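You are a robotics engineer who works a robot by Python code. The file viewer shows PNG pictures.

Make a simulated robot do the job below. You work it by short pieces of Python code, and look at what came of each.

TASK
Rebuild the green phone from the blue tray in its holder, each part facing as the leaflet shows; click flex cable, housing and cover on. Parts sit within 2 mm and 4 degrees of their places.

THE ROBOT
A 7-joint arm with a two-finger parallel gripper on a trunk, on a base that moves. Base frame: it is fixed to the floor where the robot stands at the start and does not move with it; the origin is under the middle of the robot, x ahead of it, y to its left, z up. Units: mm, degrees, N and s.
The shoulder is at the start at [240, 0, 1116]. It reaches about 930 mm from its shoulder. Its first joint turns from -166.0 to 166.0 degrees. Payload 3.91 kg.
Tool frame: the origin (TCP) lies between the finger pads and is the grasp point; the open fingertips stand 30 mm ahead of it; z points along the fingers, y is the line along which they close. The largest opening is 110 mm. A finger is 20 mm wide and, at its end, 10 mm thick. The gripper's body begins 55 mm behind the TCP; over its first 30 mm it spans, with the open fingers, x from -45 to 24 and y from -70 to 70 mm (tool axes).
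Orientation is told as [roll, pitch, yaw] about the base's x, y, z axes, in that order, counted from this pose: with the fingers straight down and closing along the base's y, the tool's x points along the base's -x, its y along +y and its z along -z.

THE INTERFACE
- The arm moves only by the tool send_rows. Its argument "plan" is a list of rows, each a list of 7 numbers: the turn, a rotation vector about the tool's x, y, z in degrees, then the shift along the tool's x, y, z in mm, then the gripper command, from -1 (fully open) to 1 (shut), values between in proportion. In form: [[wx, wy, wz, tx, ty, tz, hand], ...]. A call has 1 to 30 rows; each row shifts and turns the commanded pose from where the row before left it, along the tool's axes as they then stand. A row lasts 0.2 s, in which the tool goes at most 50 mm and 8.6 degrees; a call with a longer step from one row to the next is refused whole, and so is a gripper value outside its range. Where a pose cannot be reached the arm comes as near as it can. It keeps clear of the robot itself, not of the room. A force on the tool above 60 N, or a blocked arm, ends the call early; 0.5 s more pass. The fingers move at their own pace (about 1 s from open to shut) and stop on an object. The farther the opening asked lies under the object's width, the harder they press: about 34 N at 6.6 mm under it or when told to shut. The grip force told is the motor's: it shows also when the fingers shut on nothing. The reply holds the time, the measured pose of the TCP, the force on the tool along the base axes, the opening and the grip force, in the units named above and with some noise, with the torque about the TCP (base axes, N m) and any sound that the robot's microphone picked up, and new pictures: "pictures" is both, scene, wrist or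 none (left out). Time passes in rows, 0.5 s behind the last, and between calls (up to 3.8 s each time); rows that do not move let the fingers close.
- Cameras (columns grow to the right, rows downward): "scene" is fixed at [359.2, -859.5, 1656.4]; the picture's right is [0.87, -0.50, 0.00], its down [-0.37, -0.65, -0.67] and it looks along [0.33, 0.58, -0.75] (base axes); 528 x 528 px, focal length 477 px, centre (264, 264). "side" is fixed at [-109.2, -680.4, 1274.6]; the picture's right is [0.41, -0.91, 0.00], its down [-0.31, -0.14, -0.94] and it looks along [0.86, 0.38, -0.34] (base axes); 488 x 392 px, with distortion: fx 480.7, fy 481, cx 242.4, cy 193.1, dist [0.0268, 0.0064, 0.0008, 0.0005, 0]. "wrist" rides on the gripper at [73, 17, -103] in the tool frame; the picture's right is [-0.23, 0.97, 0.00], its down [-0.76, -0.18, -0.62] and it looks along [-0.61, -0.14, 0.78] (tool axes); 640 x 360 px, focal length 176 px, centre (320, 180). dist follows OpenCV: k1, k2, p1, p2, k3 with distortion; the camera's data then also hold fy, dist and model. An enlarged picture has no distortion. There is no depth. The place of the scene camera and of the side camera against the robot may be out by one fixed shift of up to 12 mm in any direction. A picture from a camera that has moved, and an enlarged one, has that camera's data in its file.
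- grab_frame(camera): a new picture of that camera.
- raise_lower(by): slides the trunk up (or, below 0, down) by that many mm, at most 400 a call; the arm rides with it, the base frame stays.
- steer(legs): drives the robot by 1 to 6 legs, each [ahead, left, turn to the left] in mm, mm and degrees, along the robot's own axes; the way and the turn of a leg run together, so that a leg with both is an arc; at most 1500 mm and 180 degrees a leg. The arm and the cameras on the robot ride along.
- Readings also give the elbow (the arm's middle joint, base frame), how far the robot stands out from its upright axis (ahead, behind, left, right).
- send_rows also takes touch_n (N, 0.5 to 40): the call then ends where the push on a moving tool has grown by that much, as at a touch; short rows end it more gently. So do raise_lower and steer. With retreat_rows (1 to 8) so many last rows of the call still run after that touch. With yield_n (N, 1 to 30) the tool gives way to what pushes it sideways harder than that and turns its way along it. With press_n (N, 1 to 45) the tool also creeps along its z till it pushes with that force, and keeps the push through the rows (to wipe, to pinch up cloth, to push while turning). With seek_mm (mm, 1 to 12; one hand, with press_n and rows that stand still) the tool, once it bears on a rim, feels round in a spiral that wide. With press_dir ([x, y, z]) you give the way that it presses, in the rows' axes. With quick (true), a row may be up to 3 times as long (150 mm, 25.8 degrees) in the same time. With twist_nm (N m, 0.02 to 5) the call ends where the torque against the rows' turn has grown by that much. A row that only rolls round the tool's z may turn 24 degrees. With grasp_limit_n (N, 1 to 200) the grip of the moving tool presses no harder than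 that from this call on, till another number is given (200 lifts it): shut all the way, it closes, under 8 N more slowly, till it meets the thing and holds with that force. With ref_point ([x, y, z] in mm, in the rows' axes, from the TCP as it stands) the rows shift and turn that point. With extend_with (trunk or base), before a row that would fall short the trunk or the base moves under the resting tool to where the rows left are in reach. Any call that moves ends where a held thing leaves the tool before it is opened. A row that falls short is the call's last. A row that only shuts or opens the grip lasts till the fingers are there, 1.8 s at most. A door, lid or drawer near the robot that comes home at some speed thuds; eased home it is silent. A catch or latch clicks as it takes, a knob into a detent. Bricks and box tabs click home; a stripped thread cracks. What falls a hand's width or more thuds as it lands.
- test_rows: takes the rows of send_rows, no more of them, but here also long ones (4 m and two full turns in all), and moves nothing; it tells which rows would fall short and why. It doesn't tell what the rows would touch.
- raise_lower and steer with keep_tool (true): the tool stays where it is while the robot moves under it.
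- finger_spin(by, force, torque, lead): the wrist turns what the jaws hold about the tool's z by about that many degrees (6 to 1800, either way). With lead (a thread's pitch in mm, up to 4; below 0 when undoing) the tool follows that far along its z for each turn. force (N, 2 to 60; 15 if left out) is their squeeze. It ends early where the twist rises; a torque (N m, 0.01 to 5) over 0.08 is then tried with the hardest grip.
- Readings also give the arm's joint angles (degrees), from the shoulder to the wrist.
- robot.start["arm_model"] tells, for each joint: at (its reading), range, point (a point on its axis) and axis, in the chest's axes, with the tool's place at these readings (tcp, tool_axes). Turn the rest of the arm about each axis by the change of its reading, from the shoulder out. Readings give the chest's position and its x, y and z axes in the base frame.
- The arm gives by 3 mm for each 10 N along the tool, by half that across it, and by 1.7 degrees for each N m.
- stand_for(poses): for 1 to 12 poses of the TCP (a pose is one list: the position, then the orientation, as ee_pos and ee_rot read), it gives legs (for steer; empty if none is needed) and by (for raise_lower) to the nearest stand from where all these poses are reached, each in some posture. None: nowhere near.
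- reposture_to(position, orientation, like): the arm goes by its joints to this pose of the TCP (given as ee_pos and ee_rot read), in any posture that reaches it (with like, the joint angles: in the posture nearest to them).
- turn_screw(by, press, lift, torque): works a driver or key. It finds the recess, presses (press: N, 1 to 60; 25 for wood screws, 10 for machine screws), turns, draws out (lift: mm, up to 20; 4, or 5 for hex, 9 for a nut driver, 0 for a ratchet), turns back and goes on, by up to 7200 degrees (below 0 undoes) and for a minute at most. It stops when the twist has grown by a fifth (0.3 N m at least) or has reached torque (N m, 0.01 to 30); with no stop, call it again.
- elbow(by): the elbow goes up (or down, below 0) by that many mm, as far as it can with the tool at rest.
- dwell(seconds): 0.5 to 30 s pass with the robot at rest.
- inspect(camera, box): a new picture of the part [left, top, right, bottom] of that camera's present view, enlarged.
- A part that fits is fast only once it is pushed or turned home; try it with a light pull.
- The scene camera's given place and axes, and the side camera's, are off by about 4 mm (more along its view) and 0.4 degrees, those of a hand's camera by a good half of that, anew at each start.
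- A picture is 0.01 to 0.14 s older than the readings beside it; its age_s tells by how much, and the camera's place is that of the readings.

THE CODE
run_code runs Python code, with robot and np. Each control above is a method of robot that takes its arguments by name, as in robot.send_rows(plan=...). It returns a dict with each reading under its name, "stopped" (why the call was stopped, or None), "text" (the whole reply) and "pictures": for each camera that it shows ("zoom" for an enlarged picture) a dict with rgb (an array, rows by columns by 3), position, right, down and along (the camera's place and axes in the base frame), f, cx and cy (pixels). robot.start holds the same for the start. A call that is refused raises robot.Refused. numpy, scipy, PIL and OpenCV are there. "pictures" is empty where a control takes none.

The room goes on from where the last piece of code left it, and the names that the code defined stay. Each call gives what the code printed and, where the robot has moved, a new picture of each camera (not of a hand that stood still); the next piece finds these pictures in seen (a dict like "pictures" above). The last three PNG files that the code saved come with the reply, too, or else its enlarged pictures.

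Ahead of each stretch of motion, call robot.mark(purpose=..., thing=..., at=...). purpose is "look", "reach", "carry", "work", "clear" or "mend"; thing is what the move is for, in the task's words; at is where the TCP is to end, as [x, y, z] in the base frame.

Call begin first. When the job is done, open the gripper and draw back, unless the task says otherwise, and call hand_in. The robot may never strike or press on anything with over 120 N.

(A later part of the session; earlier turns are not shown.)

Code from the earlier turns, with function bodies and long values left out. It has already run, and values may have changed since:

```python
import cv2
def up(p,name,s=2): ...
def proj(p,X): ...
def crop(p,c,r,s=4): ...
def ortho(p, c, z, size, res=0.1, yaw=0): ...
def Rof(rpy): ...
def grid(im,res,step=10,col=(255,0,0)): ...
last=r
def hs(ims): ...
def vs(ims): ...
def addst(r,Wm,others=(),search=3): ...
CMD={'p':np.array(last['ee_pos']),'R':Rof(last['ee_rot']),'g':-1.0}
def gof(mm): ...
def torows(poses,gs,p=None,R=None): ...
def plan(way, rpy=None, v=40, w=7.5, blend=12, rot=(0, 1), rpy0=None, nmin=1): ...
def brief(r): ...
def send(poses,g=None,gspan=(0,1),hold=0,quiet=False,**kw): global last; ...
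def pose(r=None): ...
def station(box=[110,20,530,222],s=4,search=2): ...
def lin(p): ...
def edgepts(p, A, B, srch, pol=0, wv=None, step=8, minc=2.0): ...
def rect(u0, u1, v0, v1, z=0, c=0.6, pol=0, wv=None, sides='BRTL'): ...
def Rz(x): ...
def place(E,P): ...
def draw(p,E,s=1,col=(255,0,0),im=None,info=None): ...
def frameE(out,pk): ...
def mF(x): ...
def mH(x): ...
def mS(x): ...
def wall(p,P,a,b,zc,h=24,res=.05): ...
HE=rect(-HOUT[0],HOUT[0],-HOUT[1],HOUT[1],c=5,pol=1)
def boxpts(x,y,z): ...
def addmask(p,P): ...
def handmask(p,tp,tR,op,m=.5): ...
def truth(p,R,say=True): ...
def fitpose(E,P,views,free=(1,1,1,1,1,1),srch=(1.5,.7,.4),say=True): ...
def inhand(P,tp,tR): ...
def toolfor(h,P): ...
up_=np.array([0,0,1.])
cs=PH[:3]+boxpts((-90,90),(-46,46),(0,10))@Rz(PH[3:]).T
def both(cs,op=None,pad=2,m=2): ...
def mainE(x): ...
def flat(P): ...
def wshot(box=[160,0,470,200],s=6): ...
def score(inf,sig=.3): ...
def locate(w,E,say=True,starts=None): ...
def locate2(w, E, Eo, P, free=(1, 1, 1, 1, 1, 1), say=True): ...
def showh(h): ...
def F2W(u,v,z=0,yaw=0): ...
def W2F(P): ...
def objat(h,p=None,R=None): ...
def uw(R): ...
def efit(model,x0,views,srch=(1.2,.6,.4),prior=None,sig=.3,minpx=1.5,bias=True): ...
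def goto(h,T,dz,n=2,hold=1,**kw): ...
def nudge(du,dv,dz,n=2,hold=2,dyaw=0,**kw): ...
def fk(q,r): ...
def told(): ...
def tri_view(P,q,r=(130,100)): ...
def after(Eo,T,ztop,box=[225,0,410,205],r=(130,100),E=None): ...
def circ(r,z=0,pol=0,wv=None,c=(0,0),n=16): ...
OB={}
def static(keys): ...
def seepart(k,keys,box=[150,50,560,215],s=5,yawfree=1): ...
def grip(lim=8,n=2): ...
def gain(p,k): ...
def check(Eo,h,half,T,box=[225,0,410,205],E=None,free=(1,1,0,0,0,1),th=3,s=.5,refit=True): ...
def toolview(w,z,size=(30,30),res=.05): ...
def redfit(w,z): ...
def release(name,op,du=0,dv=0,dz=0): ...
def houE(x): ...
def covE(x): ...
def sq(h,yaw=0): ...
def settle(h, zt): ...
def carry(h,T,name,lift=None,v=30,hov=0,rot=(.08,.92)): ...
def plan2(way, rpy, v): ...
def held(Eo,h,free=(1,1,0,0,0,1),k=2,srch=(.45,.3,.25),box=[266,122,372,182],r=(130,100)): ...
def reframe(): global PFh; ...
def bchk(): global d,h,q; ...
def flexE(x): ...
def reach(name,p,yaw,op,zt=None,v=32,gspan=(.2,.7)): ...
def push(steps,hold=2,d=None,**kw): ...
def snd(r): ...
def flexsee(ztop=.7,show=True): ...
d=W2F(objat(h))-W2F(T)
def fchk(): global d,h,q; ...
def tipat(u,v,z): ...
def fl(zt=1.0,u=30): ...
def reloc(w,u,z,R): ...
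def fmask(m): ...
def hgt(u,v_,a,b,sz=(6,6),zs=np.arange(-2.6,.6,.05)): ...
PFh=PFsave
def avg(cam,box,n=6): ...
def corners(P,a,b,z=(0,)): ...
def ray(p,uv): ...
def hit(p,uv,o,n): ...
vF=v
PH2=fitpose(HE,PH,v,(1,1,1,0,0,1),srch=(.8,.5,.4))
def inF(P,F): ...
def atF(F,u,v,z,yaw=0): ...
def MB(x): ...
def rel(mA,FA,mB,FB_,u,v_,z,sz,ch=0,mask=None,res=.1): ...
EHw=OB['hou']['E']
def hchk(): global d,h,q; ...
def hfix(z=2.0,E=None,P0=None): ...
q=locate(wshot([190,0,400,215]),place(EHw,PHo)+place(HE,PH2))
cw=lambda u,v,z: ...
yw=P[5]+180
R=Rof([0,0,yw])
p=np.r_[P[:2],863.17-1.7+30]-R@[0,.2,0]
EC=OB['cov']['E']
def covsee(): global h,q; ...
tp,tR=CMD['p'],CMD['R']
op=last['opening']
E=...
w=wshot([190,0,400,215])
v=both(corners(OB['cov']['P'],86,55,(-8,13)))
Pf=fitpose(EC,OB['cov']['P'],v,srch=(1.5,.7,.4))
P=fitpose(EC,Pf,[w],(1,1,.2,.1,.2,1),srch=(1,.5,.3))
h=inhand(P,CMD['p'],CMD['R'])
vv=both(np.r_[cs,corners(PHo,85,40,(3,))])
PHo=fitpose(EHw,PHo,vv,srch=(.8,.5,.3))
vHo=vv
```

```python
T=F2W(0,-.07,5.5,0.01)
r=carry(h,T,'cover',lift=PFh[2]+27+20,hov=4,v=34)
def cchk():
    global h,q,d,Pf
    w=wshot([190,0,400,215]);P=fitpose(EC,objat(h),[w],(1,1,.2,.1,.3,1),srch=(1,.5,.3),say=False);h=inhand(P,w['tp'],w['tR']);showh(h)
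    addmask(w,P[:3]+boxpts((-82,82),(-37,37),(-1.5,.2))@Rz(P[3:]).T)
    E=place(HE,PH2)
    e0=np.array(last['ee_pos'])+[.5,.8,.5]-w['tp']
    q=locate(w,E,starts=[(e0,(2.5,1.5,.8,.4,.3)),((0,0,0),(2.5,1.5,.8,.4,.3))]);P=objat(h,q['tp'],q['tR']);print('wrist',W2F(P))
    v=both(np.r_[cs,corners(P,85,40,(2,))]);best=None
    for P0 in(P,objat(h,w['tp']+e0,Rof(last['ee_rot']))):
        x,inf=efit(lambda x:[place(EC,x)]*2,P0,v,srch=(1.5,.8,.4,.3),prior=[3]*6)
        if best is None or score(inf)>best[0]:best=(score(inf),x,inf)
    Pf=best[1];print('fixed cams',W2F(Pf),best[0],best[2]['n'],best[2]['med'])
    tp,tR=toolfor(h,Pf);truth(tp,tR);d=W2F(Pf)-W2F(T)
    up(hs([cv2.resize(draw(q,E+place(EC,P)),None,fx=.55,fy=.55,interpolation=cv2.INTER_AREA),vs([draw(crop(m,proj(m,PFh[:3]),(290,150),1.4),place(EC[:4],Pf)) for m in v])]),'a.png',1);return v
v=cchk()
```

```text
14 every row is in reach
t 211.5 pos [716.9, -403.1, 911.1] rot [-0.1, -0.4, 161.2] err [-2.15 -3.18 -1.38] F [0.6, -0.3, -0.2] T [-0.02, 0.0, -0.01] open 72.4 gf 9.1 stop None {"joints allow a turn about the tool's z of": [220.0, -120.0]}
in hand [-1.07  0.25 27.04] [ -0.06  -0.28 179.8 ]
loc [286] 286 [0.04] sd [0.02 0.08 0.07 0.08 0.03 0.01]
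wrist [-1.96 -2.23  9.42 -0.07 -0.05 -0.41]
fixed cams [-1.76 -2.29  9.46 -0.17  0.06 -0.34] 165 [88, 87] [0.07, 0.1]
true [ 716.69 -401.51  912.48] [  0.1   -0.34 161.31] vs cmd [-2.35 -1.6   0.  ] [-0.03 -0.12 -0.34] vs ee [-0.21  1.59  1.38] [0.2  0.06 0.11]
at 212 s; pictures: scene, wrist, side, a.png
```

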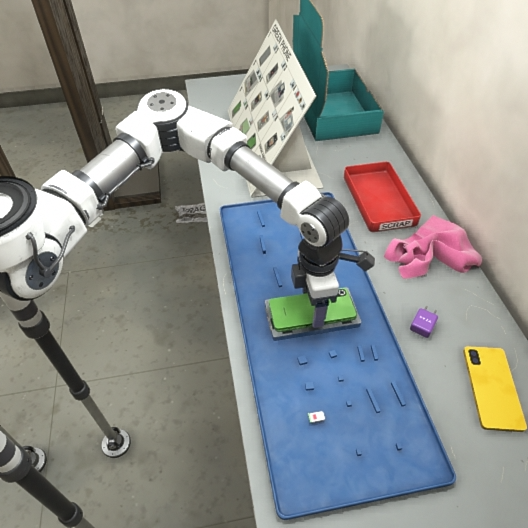

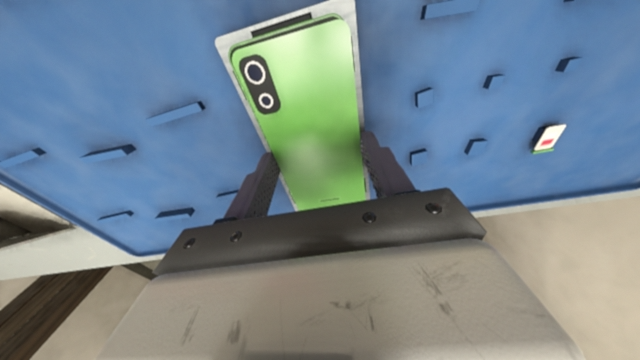

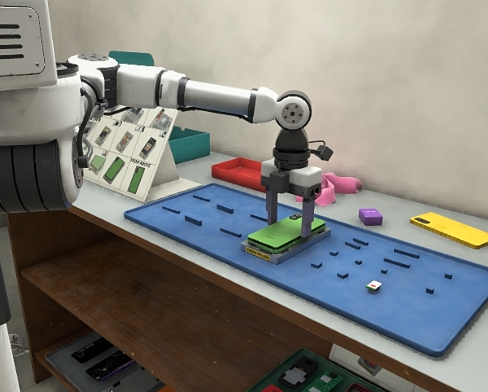

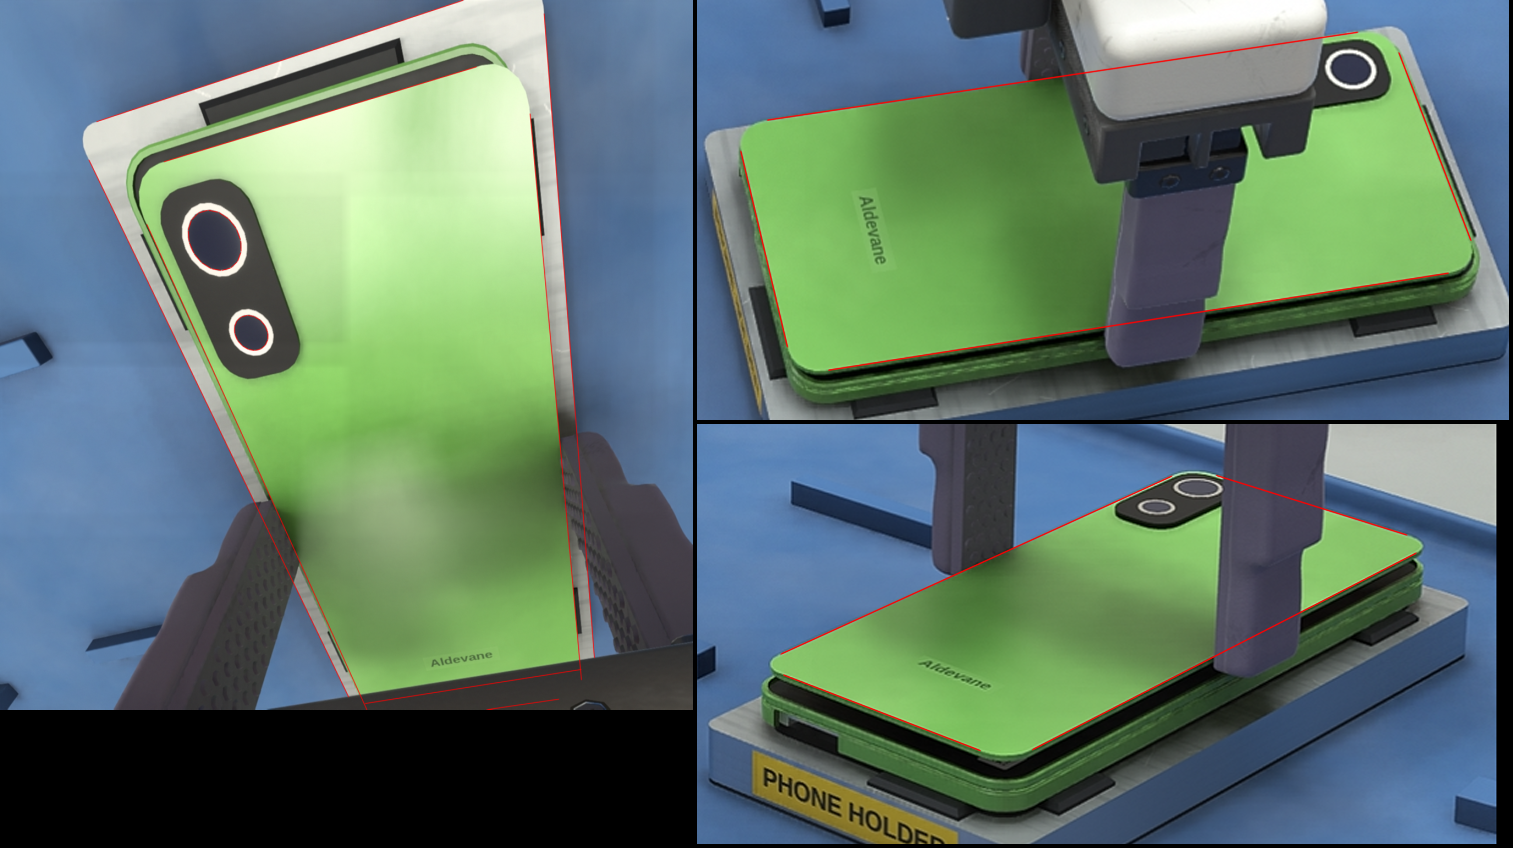

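```python
r=nudge(1.85*.9,2.2*.9,-3.5,n=3,hold=2,dyaw=.36)
v=cchk()
```

```text
t 212.6 pos [719.3, -400.0, 907.1] rot [0.0, -0.3, 161.8] err [ 0.4   0.17 -1.88] F [0.1, 1.1, 3.0] T [0.02, -0.06, 0.05] open 72.4 gf 9.0 stop None {'mean force': [-0.12, 0.66, 2.7], "joints allow a turn about the tool's z of": [220.0, -120.0]}
in hand [-1.1   0.26 26.93] [  0.02  -0.21 179.79]
loc [288] 288 [0.04] sd [0.02 0.08 0.07 0.09 0.03 0.01]
wrist [ 0.19  0.71  5.9  -0.02 -0.02  0.12]
fixed cams [ 0.29  0.61  5.87 -0.18  0.03  0.21] 179 [99, 86] [0.05, 0.06]
true [ 719.56 -399.34  908.78] [  0.2   -0.25 161.86] vs cmd [ 0.66  0.83 -0.2 ] [0.1  0.1  0.19] vs ee [0.26 0.66 1.68] [0.2  0.05 0.06]
at 213 s; pictures: scene, wrist, side, a.png
```

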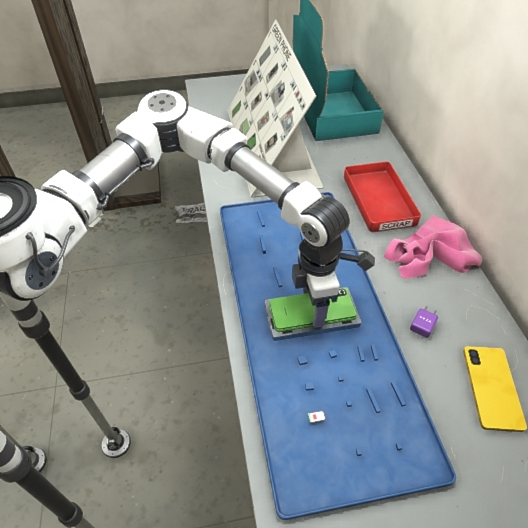

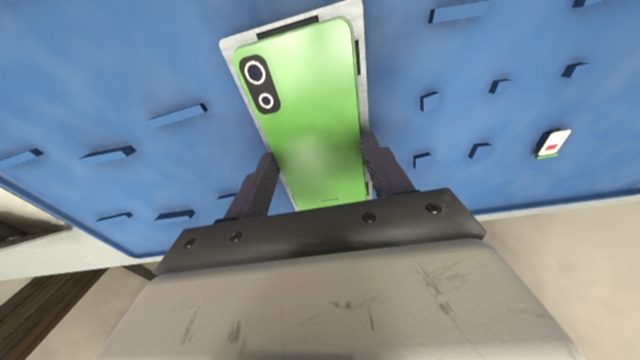

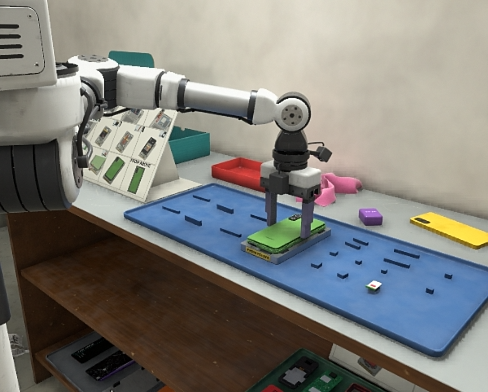

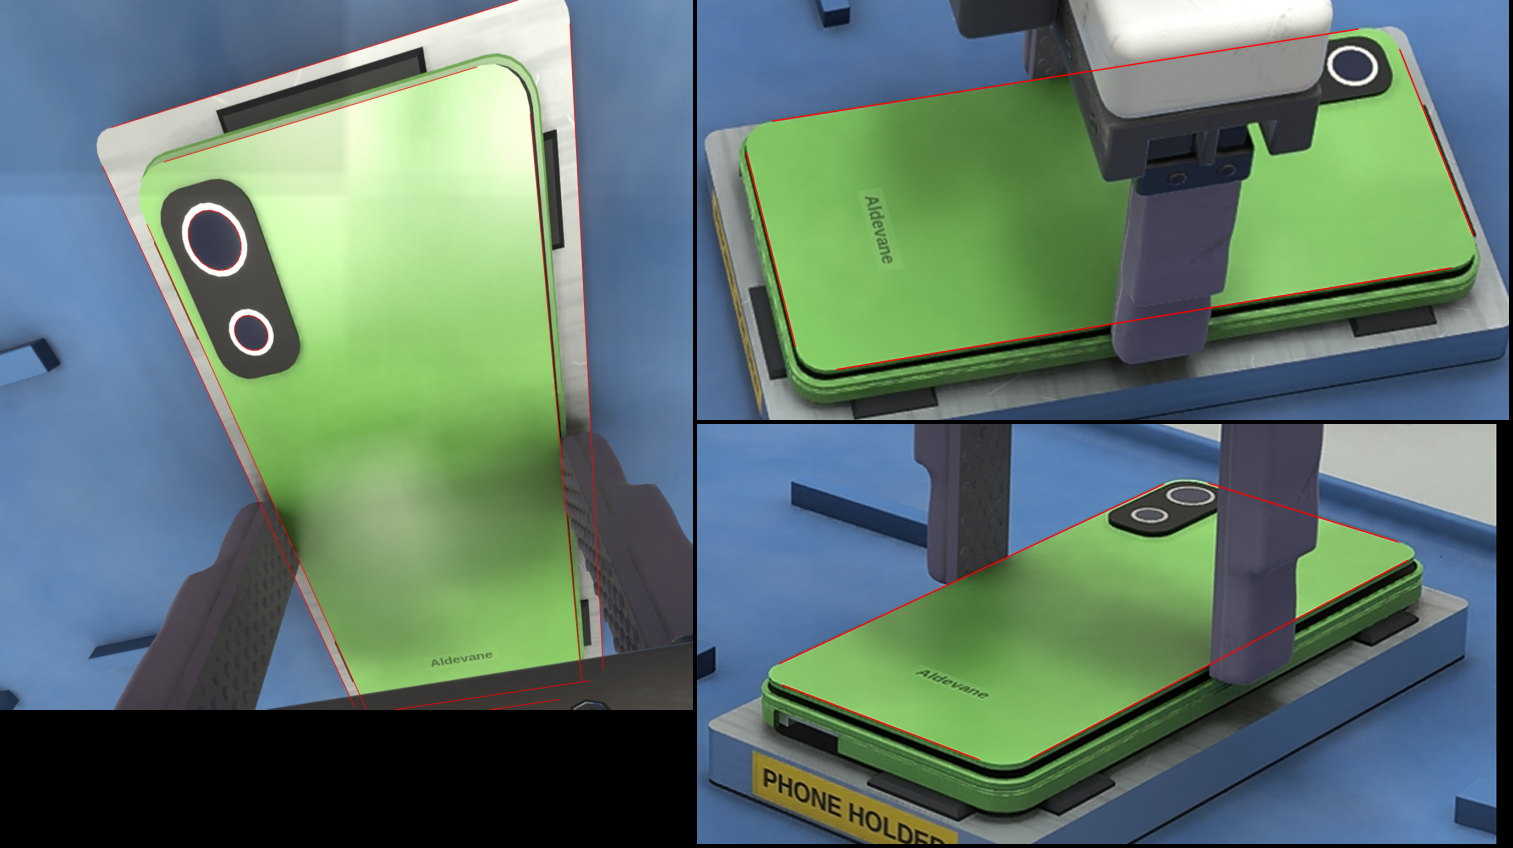

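```python
CMD['p']=CMD['p']-up_*1.1
r=nudge(-.2,-.45,1.1,n=1,hold=2,dyaw=-.12)
v=cchk()
if max(abs(d[0]),abs(d[1]))<.5:
    r=release('cover',79)
    Pf,v=hfix(4.0,EC)
```

```text
t 213.4 pos [719.2, -400.1, 907.2] rot [0.0, -0.3, 161.8] err [-0.03 -0.4  -1.58] F [-0.5, -0.1, -0.2] T [-0.05, 0.0, -0.01] open 72.4 gf 9.3 stop None {'mean force': [-0.26, -0.43, 0.76], "joints allow a turn about the tool's z of": [220.0, -120.0]}
in hand [-1.1   0.25 26.98] [  0.1   -0.27 179.78]
loc [288] 288 [0.03] sd [0.02 0.09 0.07 0.09 0.03 0.01]
wrist [ 0.14  0.62  5.94  0.01 -0.06  0.09]
fixed cams [ 0.26  0.5   5.96 -0.21  0.06  0.18] 180 [99, 87] [0.06, 0.06]
true [ 719.55 -399.41  908.93] [  0.31  -0.33 161.84] vs cmd [0.32 0.29 0.14] [ 0.11 -0.09  0.1 ] vs ee [0.35 0.69 1.73] [ 0.31 -0.03  0.04]
at 213 s; pictures: scene, wrist, side, a.png
```

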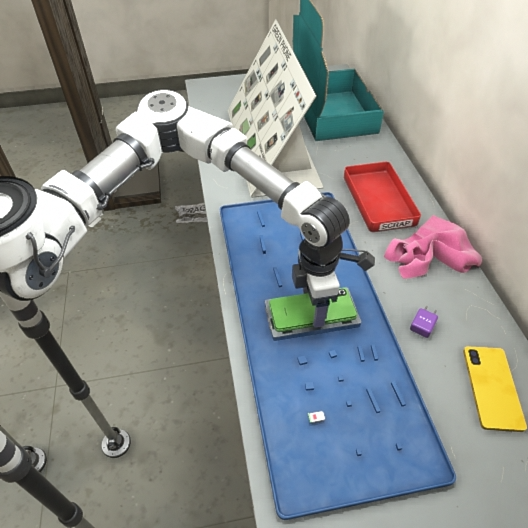

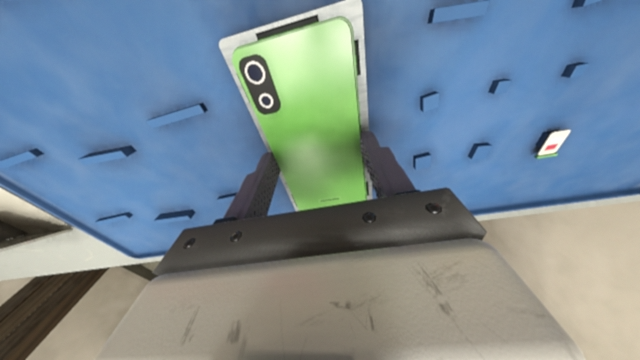

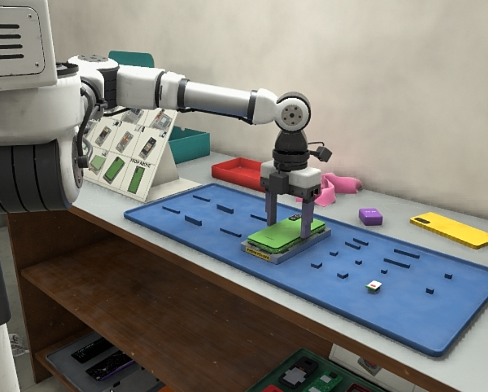

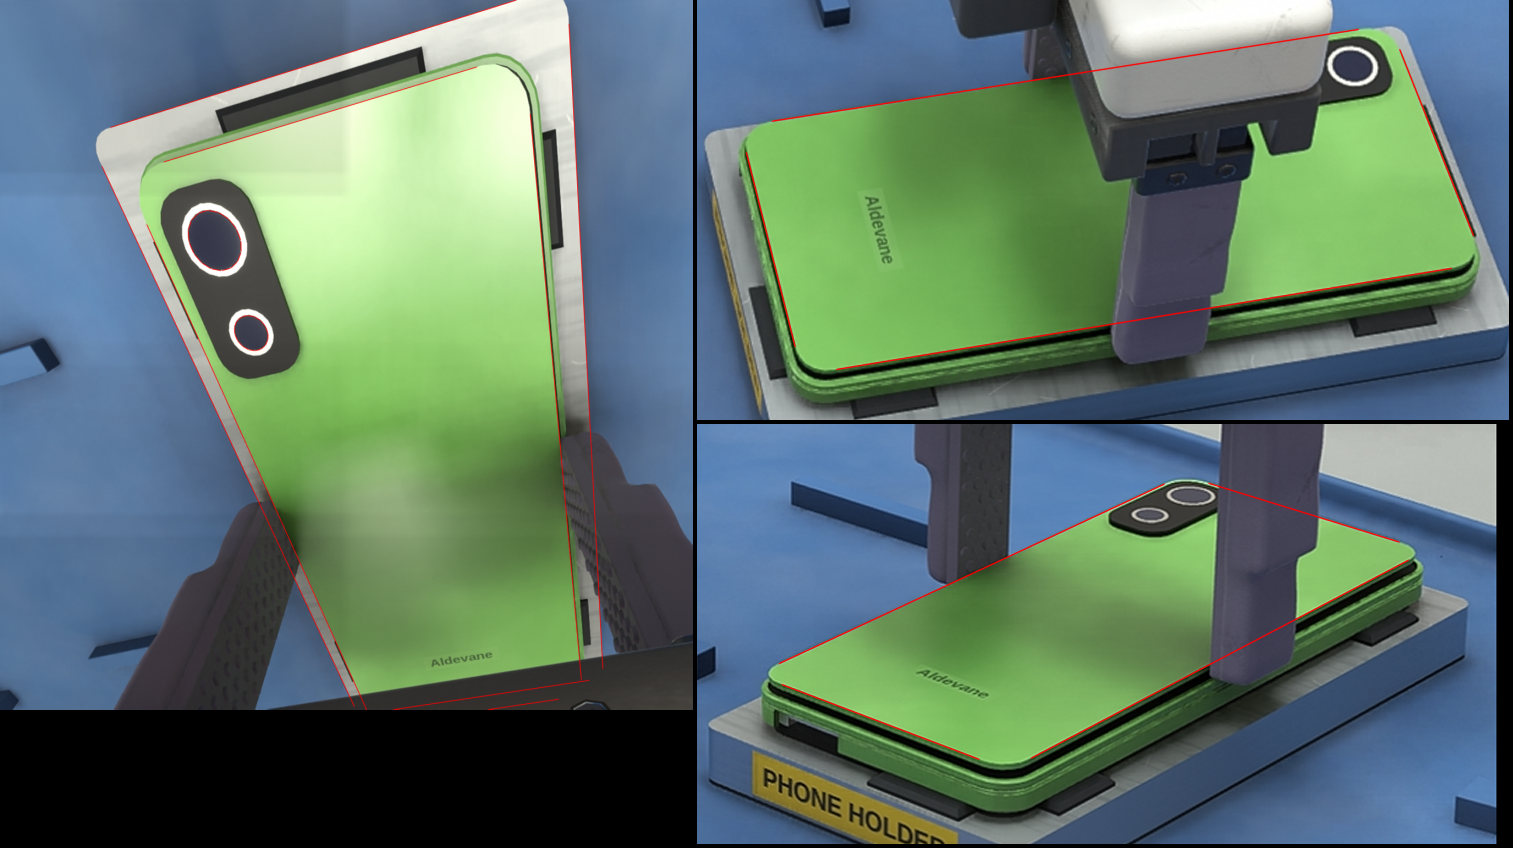

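```python
r=release('cover',77)
Pf,v=hfix(4.0,EC,F2W(.1,.2,4.1))
```

```text
t 214.4 pos [719.1, -400.2, 907.3] rot [-0.3, -0.3, 161.9] err [-0.45 -0.79 -1.63] F [0.4, -1.3, 0.5] T [-0.02, 0.02, 0.01] open 77.3 gf 0.0 stop None {'mean force': [-0.09, 0.01, 0.45], "joints allow a turn about the tool's z of": [220.0, -120.0]}
fixed cams [0.26 0.29 4.05 0.01 0.07 0.24]
at 214 s; pictures: scene, wrist, side, a.png
```

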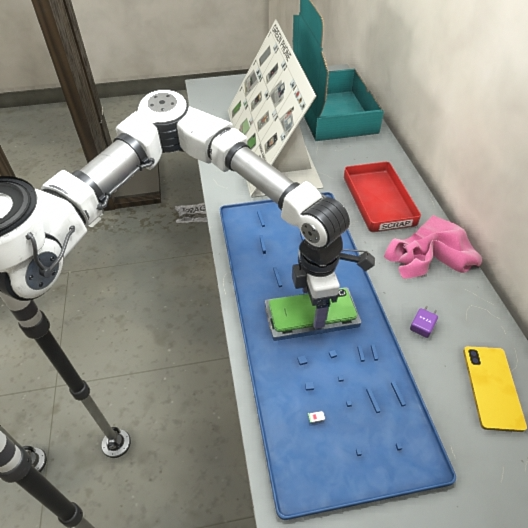

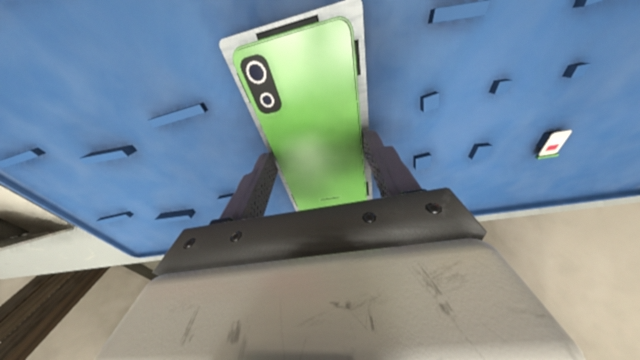

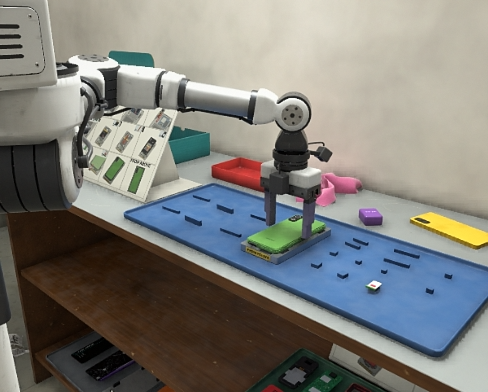

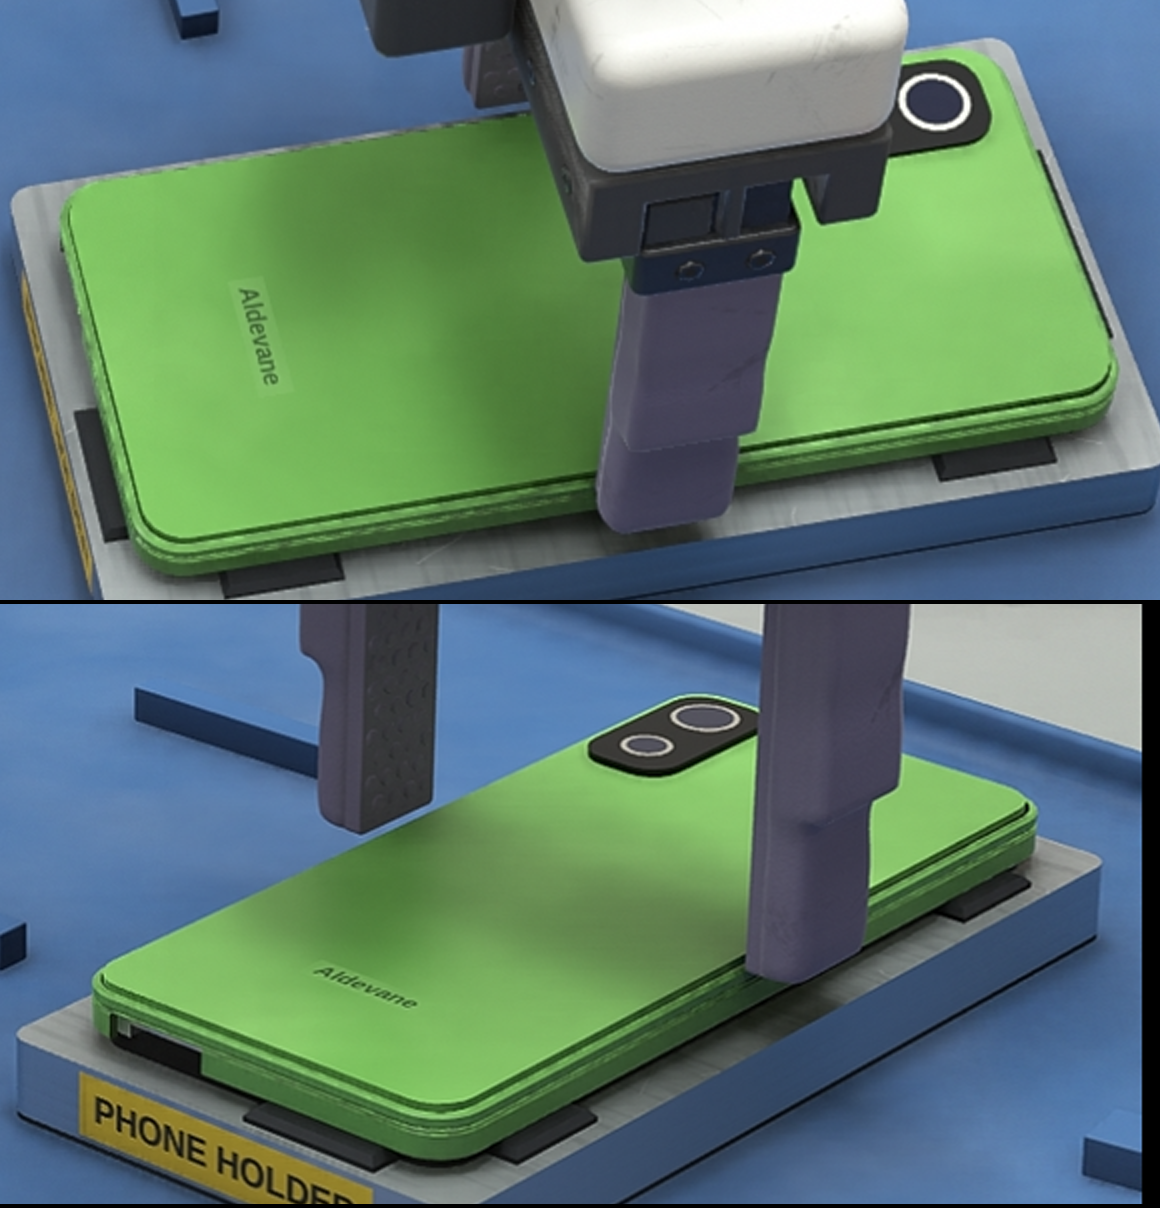

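```python
c=F2W(.3,0,0)[:3];R=Rof([0,0,161.5]);p0=CMD['p'].copy();g=gof(26)
robot.mark(purpose='work',thing='cover',at=(c+up_*32.8).round(1).tolist())
ps=[(p0+up_*4,R)]+[(c+up_*(30+z),R) for z in(9,10,10,9,7,3.5,-.5,-4.5,-8.5)]
r=send(ps,[CMD['g']]*2+[g]*11,hold=3)
Pf,v=hfix(2.8,EC,F2W(.1,.1,2.8))
```

```text
t 217.1 pos [717.1, -401.9, 907.6] rot [-0.2, 0.5, 161.3] err [-1.01 -2.02 10.11] F [-0.5, -2.4, 23.8] T [-0.19, 0.13, 0.02] open 57.8 gf 8.0 stop None {'mean force': [-0.24, -2.87, 23.85], "joints allow a turn about the tool's z of": [220.0, -120.0], 'heard': 'snap'}
fixed cams [ 0.42 -0.6   3.08  1.43 -0.4   0.21]
at 219 s; pictures: scene, wrist, side, a.png
```

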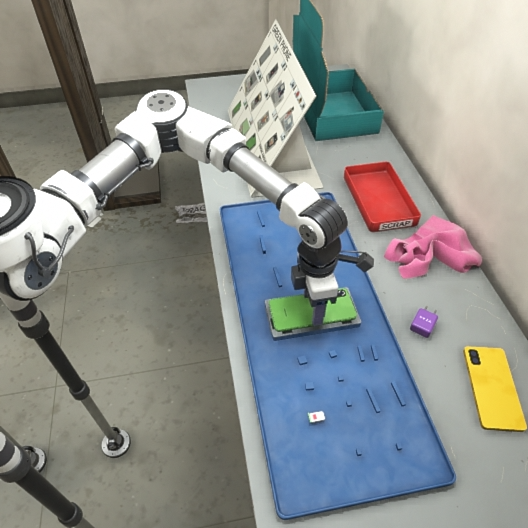

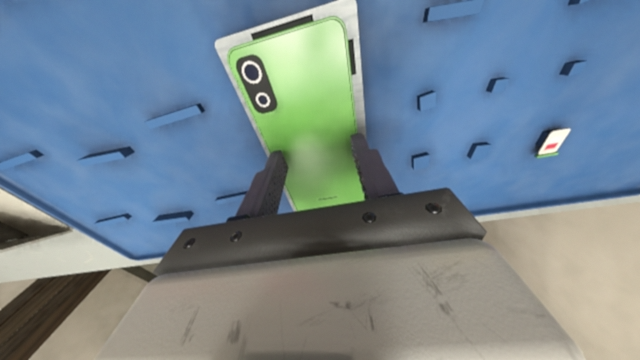

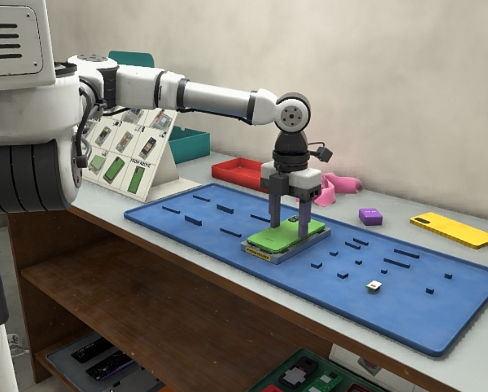

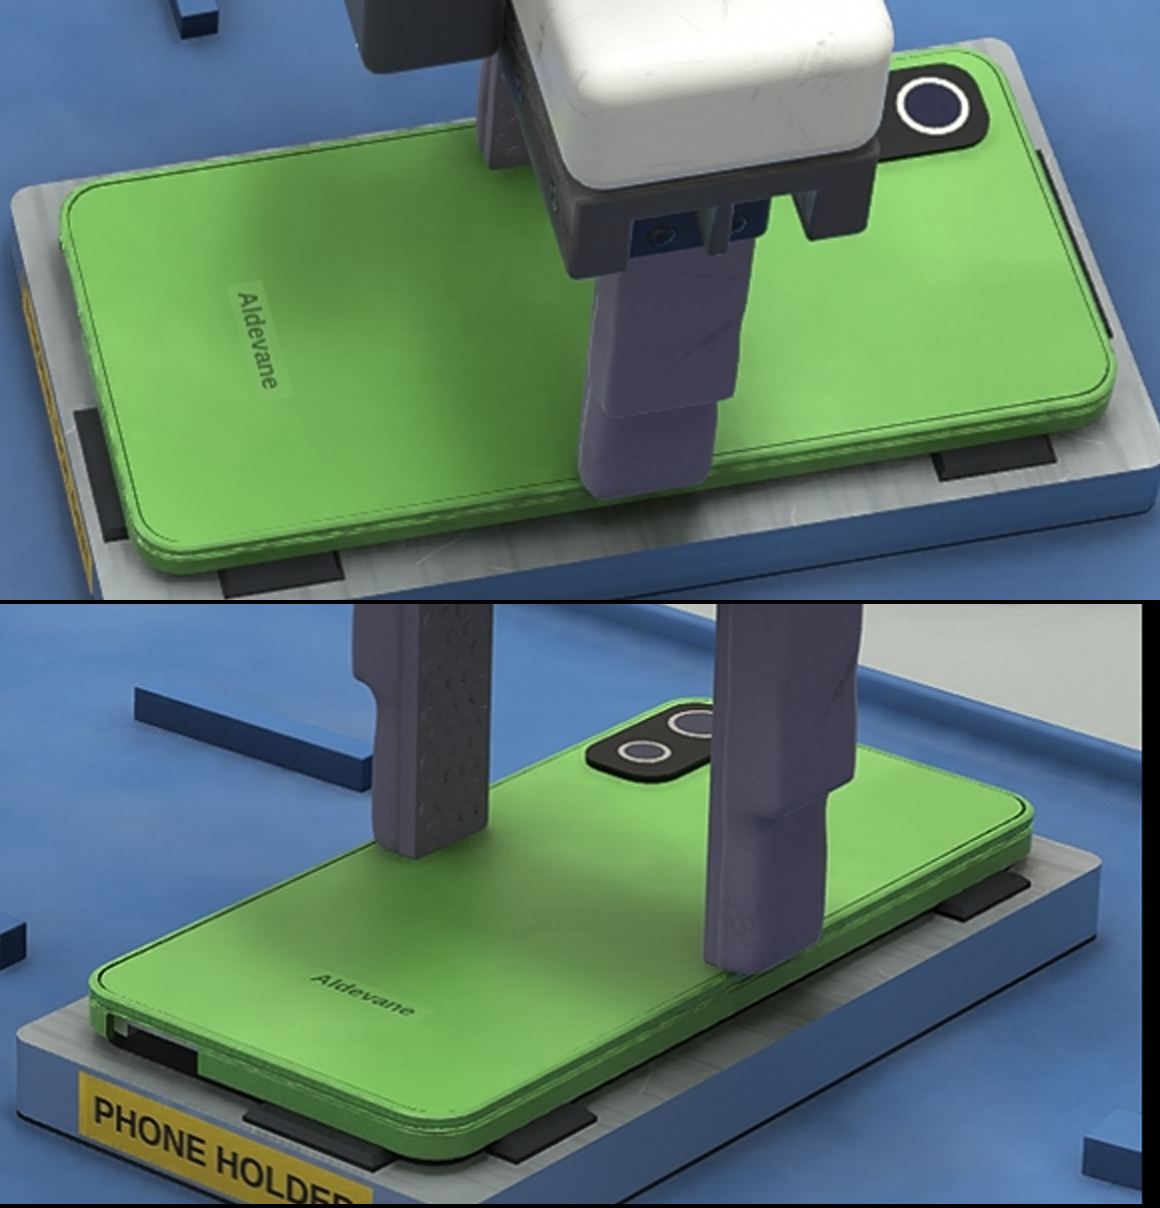

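```python
Ps=OB['sim']['P'];ES=OB['sim']['E']
vs_=both(corners(Ps,20,14,(-8,3)));print(fitpose(ES,Ps,vs_,(1,1,1,0,0,1),srch=(1.2,.6,.4))-Ps)
print([(e[0].round(1).tolist(),e[1].round(1).tolist(),*e[2:]) for e in ES])
yw=Ps[5]+180;R=Rof([0,0,yw])
hs0=np.array([10+13.3-5.0,.2,27.8])
p=Ps[:3]-R@hs0;p0=CMD['p'].copy();zt=PFh[2]+30+20
ps=[(p0+up_*5,CMD['R']),(p0+up_*12,CMD['R'])];CMD['p']=ps[-1][0].copy()
ps+=plan2([np.r_[p0[:2],zt+2],np.r_[p[:2],zt-6],p],[0,0,yw],36);CMD['p']=p0
t=robot.test_rows(plan=torows(ps,[0]*len(ps)))['text'];print(len(ps),t);assert t.startswith('every row')
robot.mark(purpose='reach',thing='SIM tray',at=p.round(1).tolist())
r=send(ps,gof(26),hold=1,grasp_limit_n=200)
q=locate(wshot([20,0,420,215],5),place(HE,PH2)+place(ES,Ps),starts=[(np.array(last['ee_pos'])+[.5,.8,.5]-CMD['p'],(2,1,.6,.4,.3)),((0,0,0),(2.5,1.5,.8,.4,.3))]);truth(q['tp'],q['tR'])
P=fitpose(ES,Ps,[q],(1,1,0,0,0,1),srch=(.9,.5,.3));h=inhand(P,CMD['p'],CMD['R']);showh(h)
up(hs([cv2.resize(draw(q,place(HE,PH2)),None,fx=.5,fy=.5,interpolation=cv2.INTER_AREA),draw(crop(q,proj(q,P[:3]),(130,130),2),place(ES,P))]),'a.png',1)
vC=both(np.r_[cs,corners(PHo,85,40,(3,))]);up(vs([crop(m,proj(m,PFh[:3]),(290,150),2)['rgb'] for m in vC]),'b.png',1)
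```

```text
pose [ 605.21 -587.35  863.28   -0.      0.    -18.73] [26, 22] [0.05, 0.09] sd [0.04 0.02 0.04 0.   0.   0.2 ]
[-0.04 -0.05  0.05 -0.    0.   -0.  ]
[([-7.5, -7.6, 0.0], [10.6, -7.6, 0.0], 1, None), ([13.1, -5.1, 0.0], [13.1, 5.1, 0.0], 1, None), ([10.6, 7.6, 0.0], [-7.5, 7.6, 0.0], 1, None), ([-6.1, 3.7, 0.0], [-6.1, -3.7, 0.0], -1, None), ([-5.4, -4.4, 0.0], [-0.8, -4.4, 0.0], -1, None), ([-0.1, -3.7, 0.0], [-0.1, 3.7, 0.0], -1, None), ([-0.8, 4.4, 0.0], [-5.4, 4.4, 0.0], -1, None)]
13 every row is in reach
t 225.8 pos [586.6, -582.5, 888.0] rot [-0.7, 0.0, 161.4] err [-1.39 -1.27 -3.04] F [0.4, -0.1, 0.5] T [0.01, -0.05, -0.01] open 25.2 gf 0.0 stop None {"joints allow a turn about the tool's z of": [250.0, -90.0]}
loc [186] 185 [0.03] sd [0.05 0.03 0.14 0.04 0.03 0.02]
true [ 586.48 -582.39  888.59] [ -0.66   0.1  161.46] vs cmd [-1.51 -1.16 -2.45] [-0.66  0.1   0.19] vs ee [-0.12  0.11  0.59] [0.04 0.1  0.06]
pose [ 605.25 -587.29  863.24   -0.      0.    -18.66] [51] [0.03] sd [0.01 0.01 0.   0.   0.   0.09]
in hand [19.31 -1.03 25.4 ] [ -0.66   0.1  179.88]
at 226 s; pictures: scene, wrist, side, a.png, b.png
```

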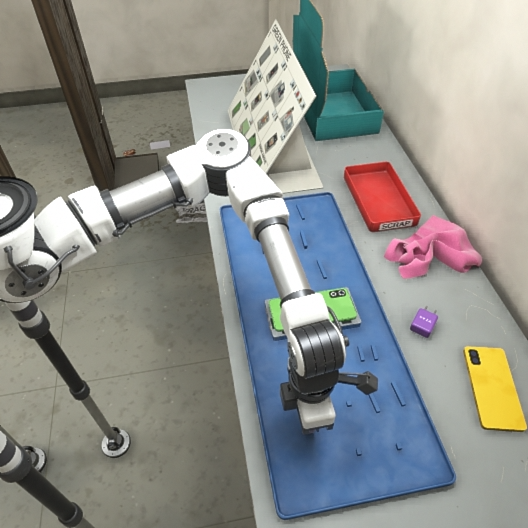

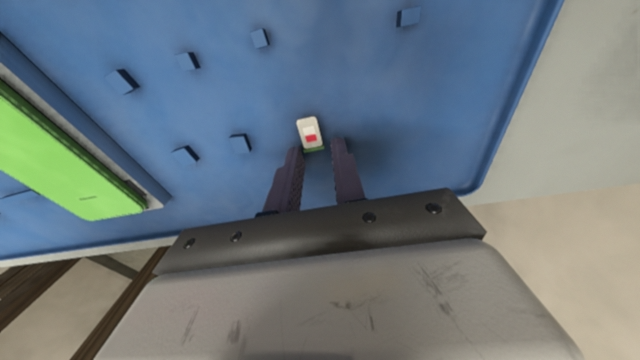

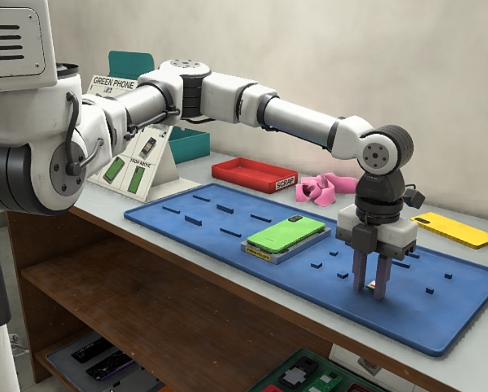

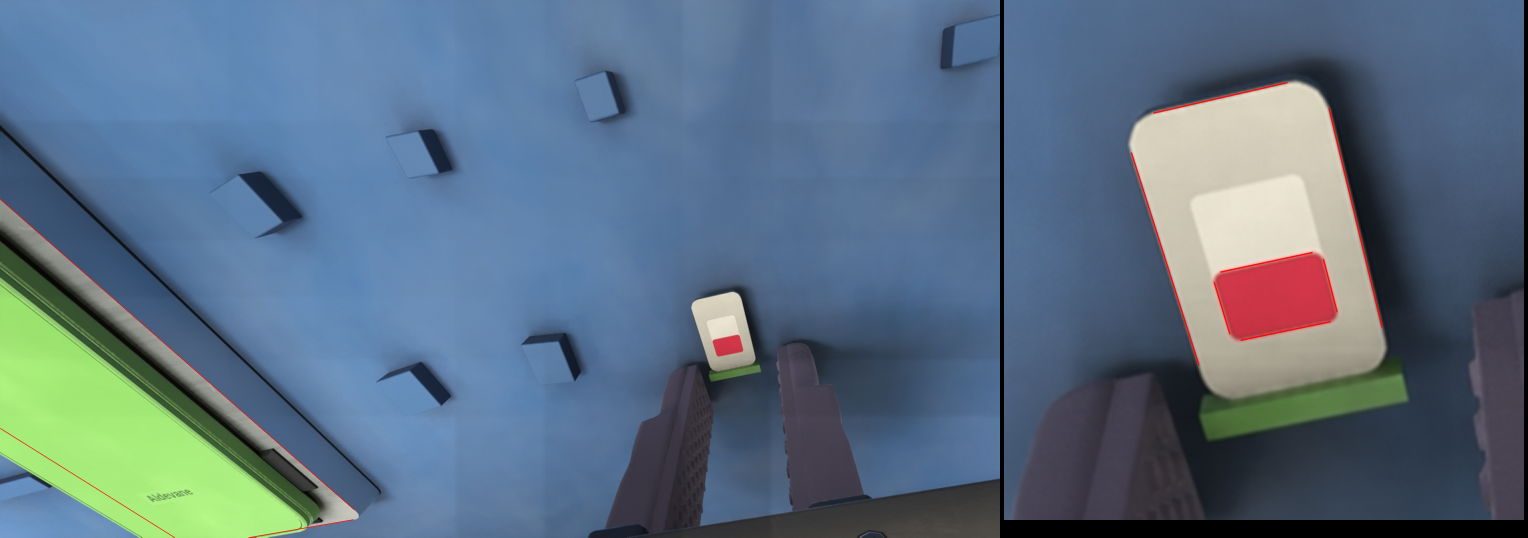

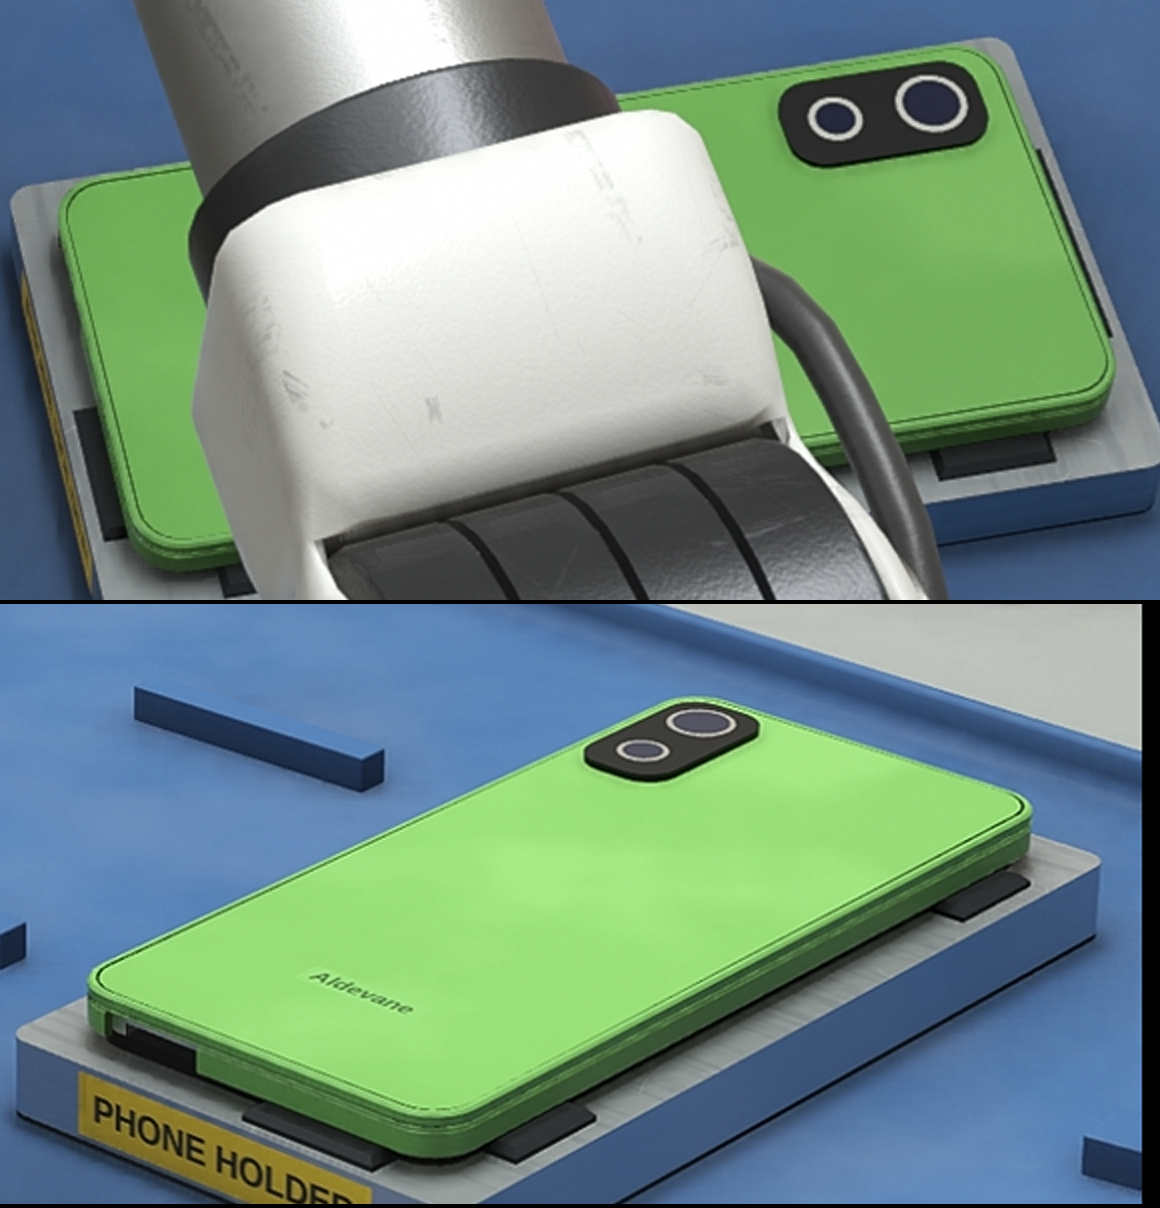

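```python
Pw=P.copy();c=P[:3]+Rz(P[3:])@[-8,0,0]
up(hs([grid(ortho(gain(q,1.6),c,P[2],(24,18),.04,P[5]),.04,2),grid(ortho(gain(vs_[0],1.3),c,P[2],(24,18),.04,P[5]),.04,2),wall(gain(vs_[1],1.5),Ps,(-13,12),(-13,-12),0,18,.04)]),'a.png',1)
# phone's shift since the housing was measured: lenses and notch
EL=EC[4:]
for m in vC:m['mask']=np.zeros(m['rgb'].shape[:2],np.uint8)
PL=fitpose(EL,F2W(0,.6,2.8),vC,(1,1,1,0,0,.02),srch=(1.2,.6,.3));print(W2F(PL))
up(vs([wall(gain(m,2),PFh,(-80.8,36),(-80.8,0),-2,12,.03) for m in(vHo[1],vC[1])]),'b.png',1)
```

```text
pose [ 717.88 -398.65  878.9    -0.     -0.    -18.54] [26, 18] [0.06, 0.09] sd [0.05 0.08 0.05 0.   0.   0.06]
[-0.31  1.1   2.91 -0.   -0.    0.02]
at 226 s; pictures: a.png, b.png
```

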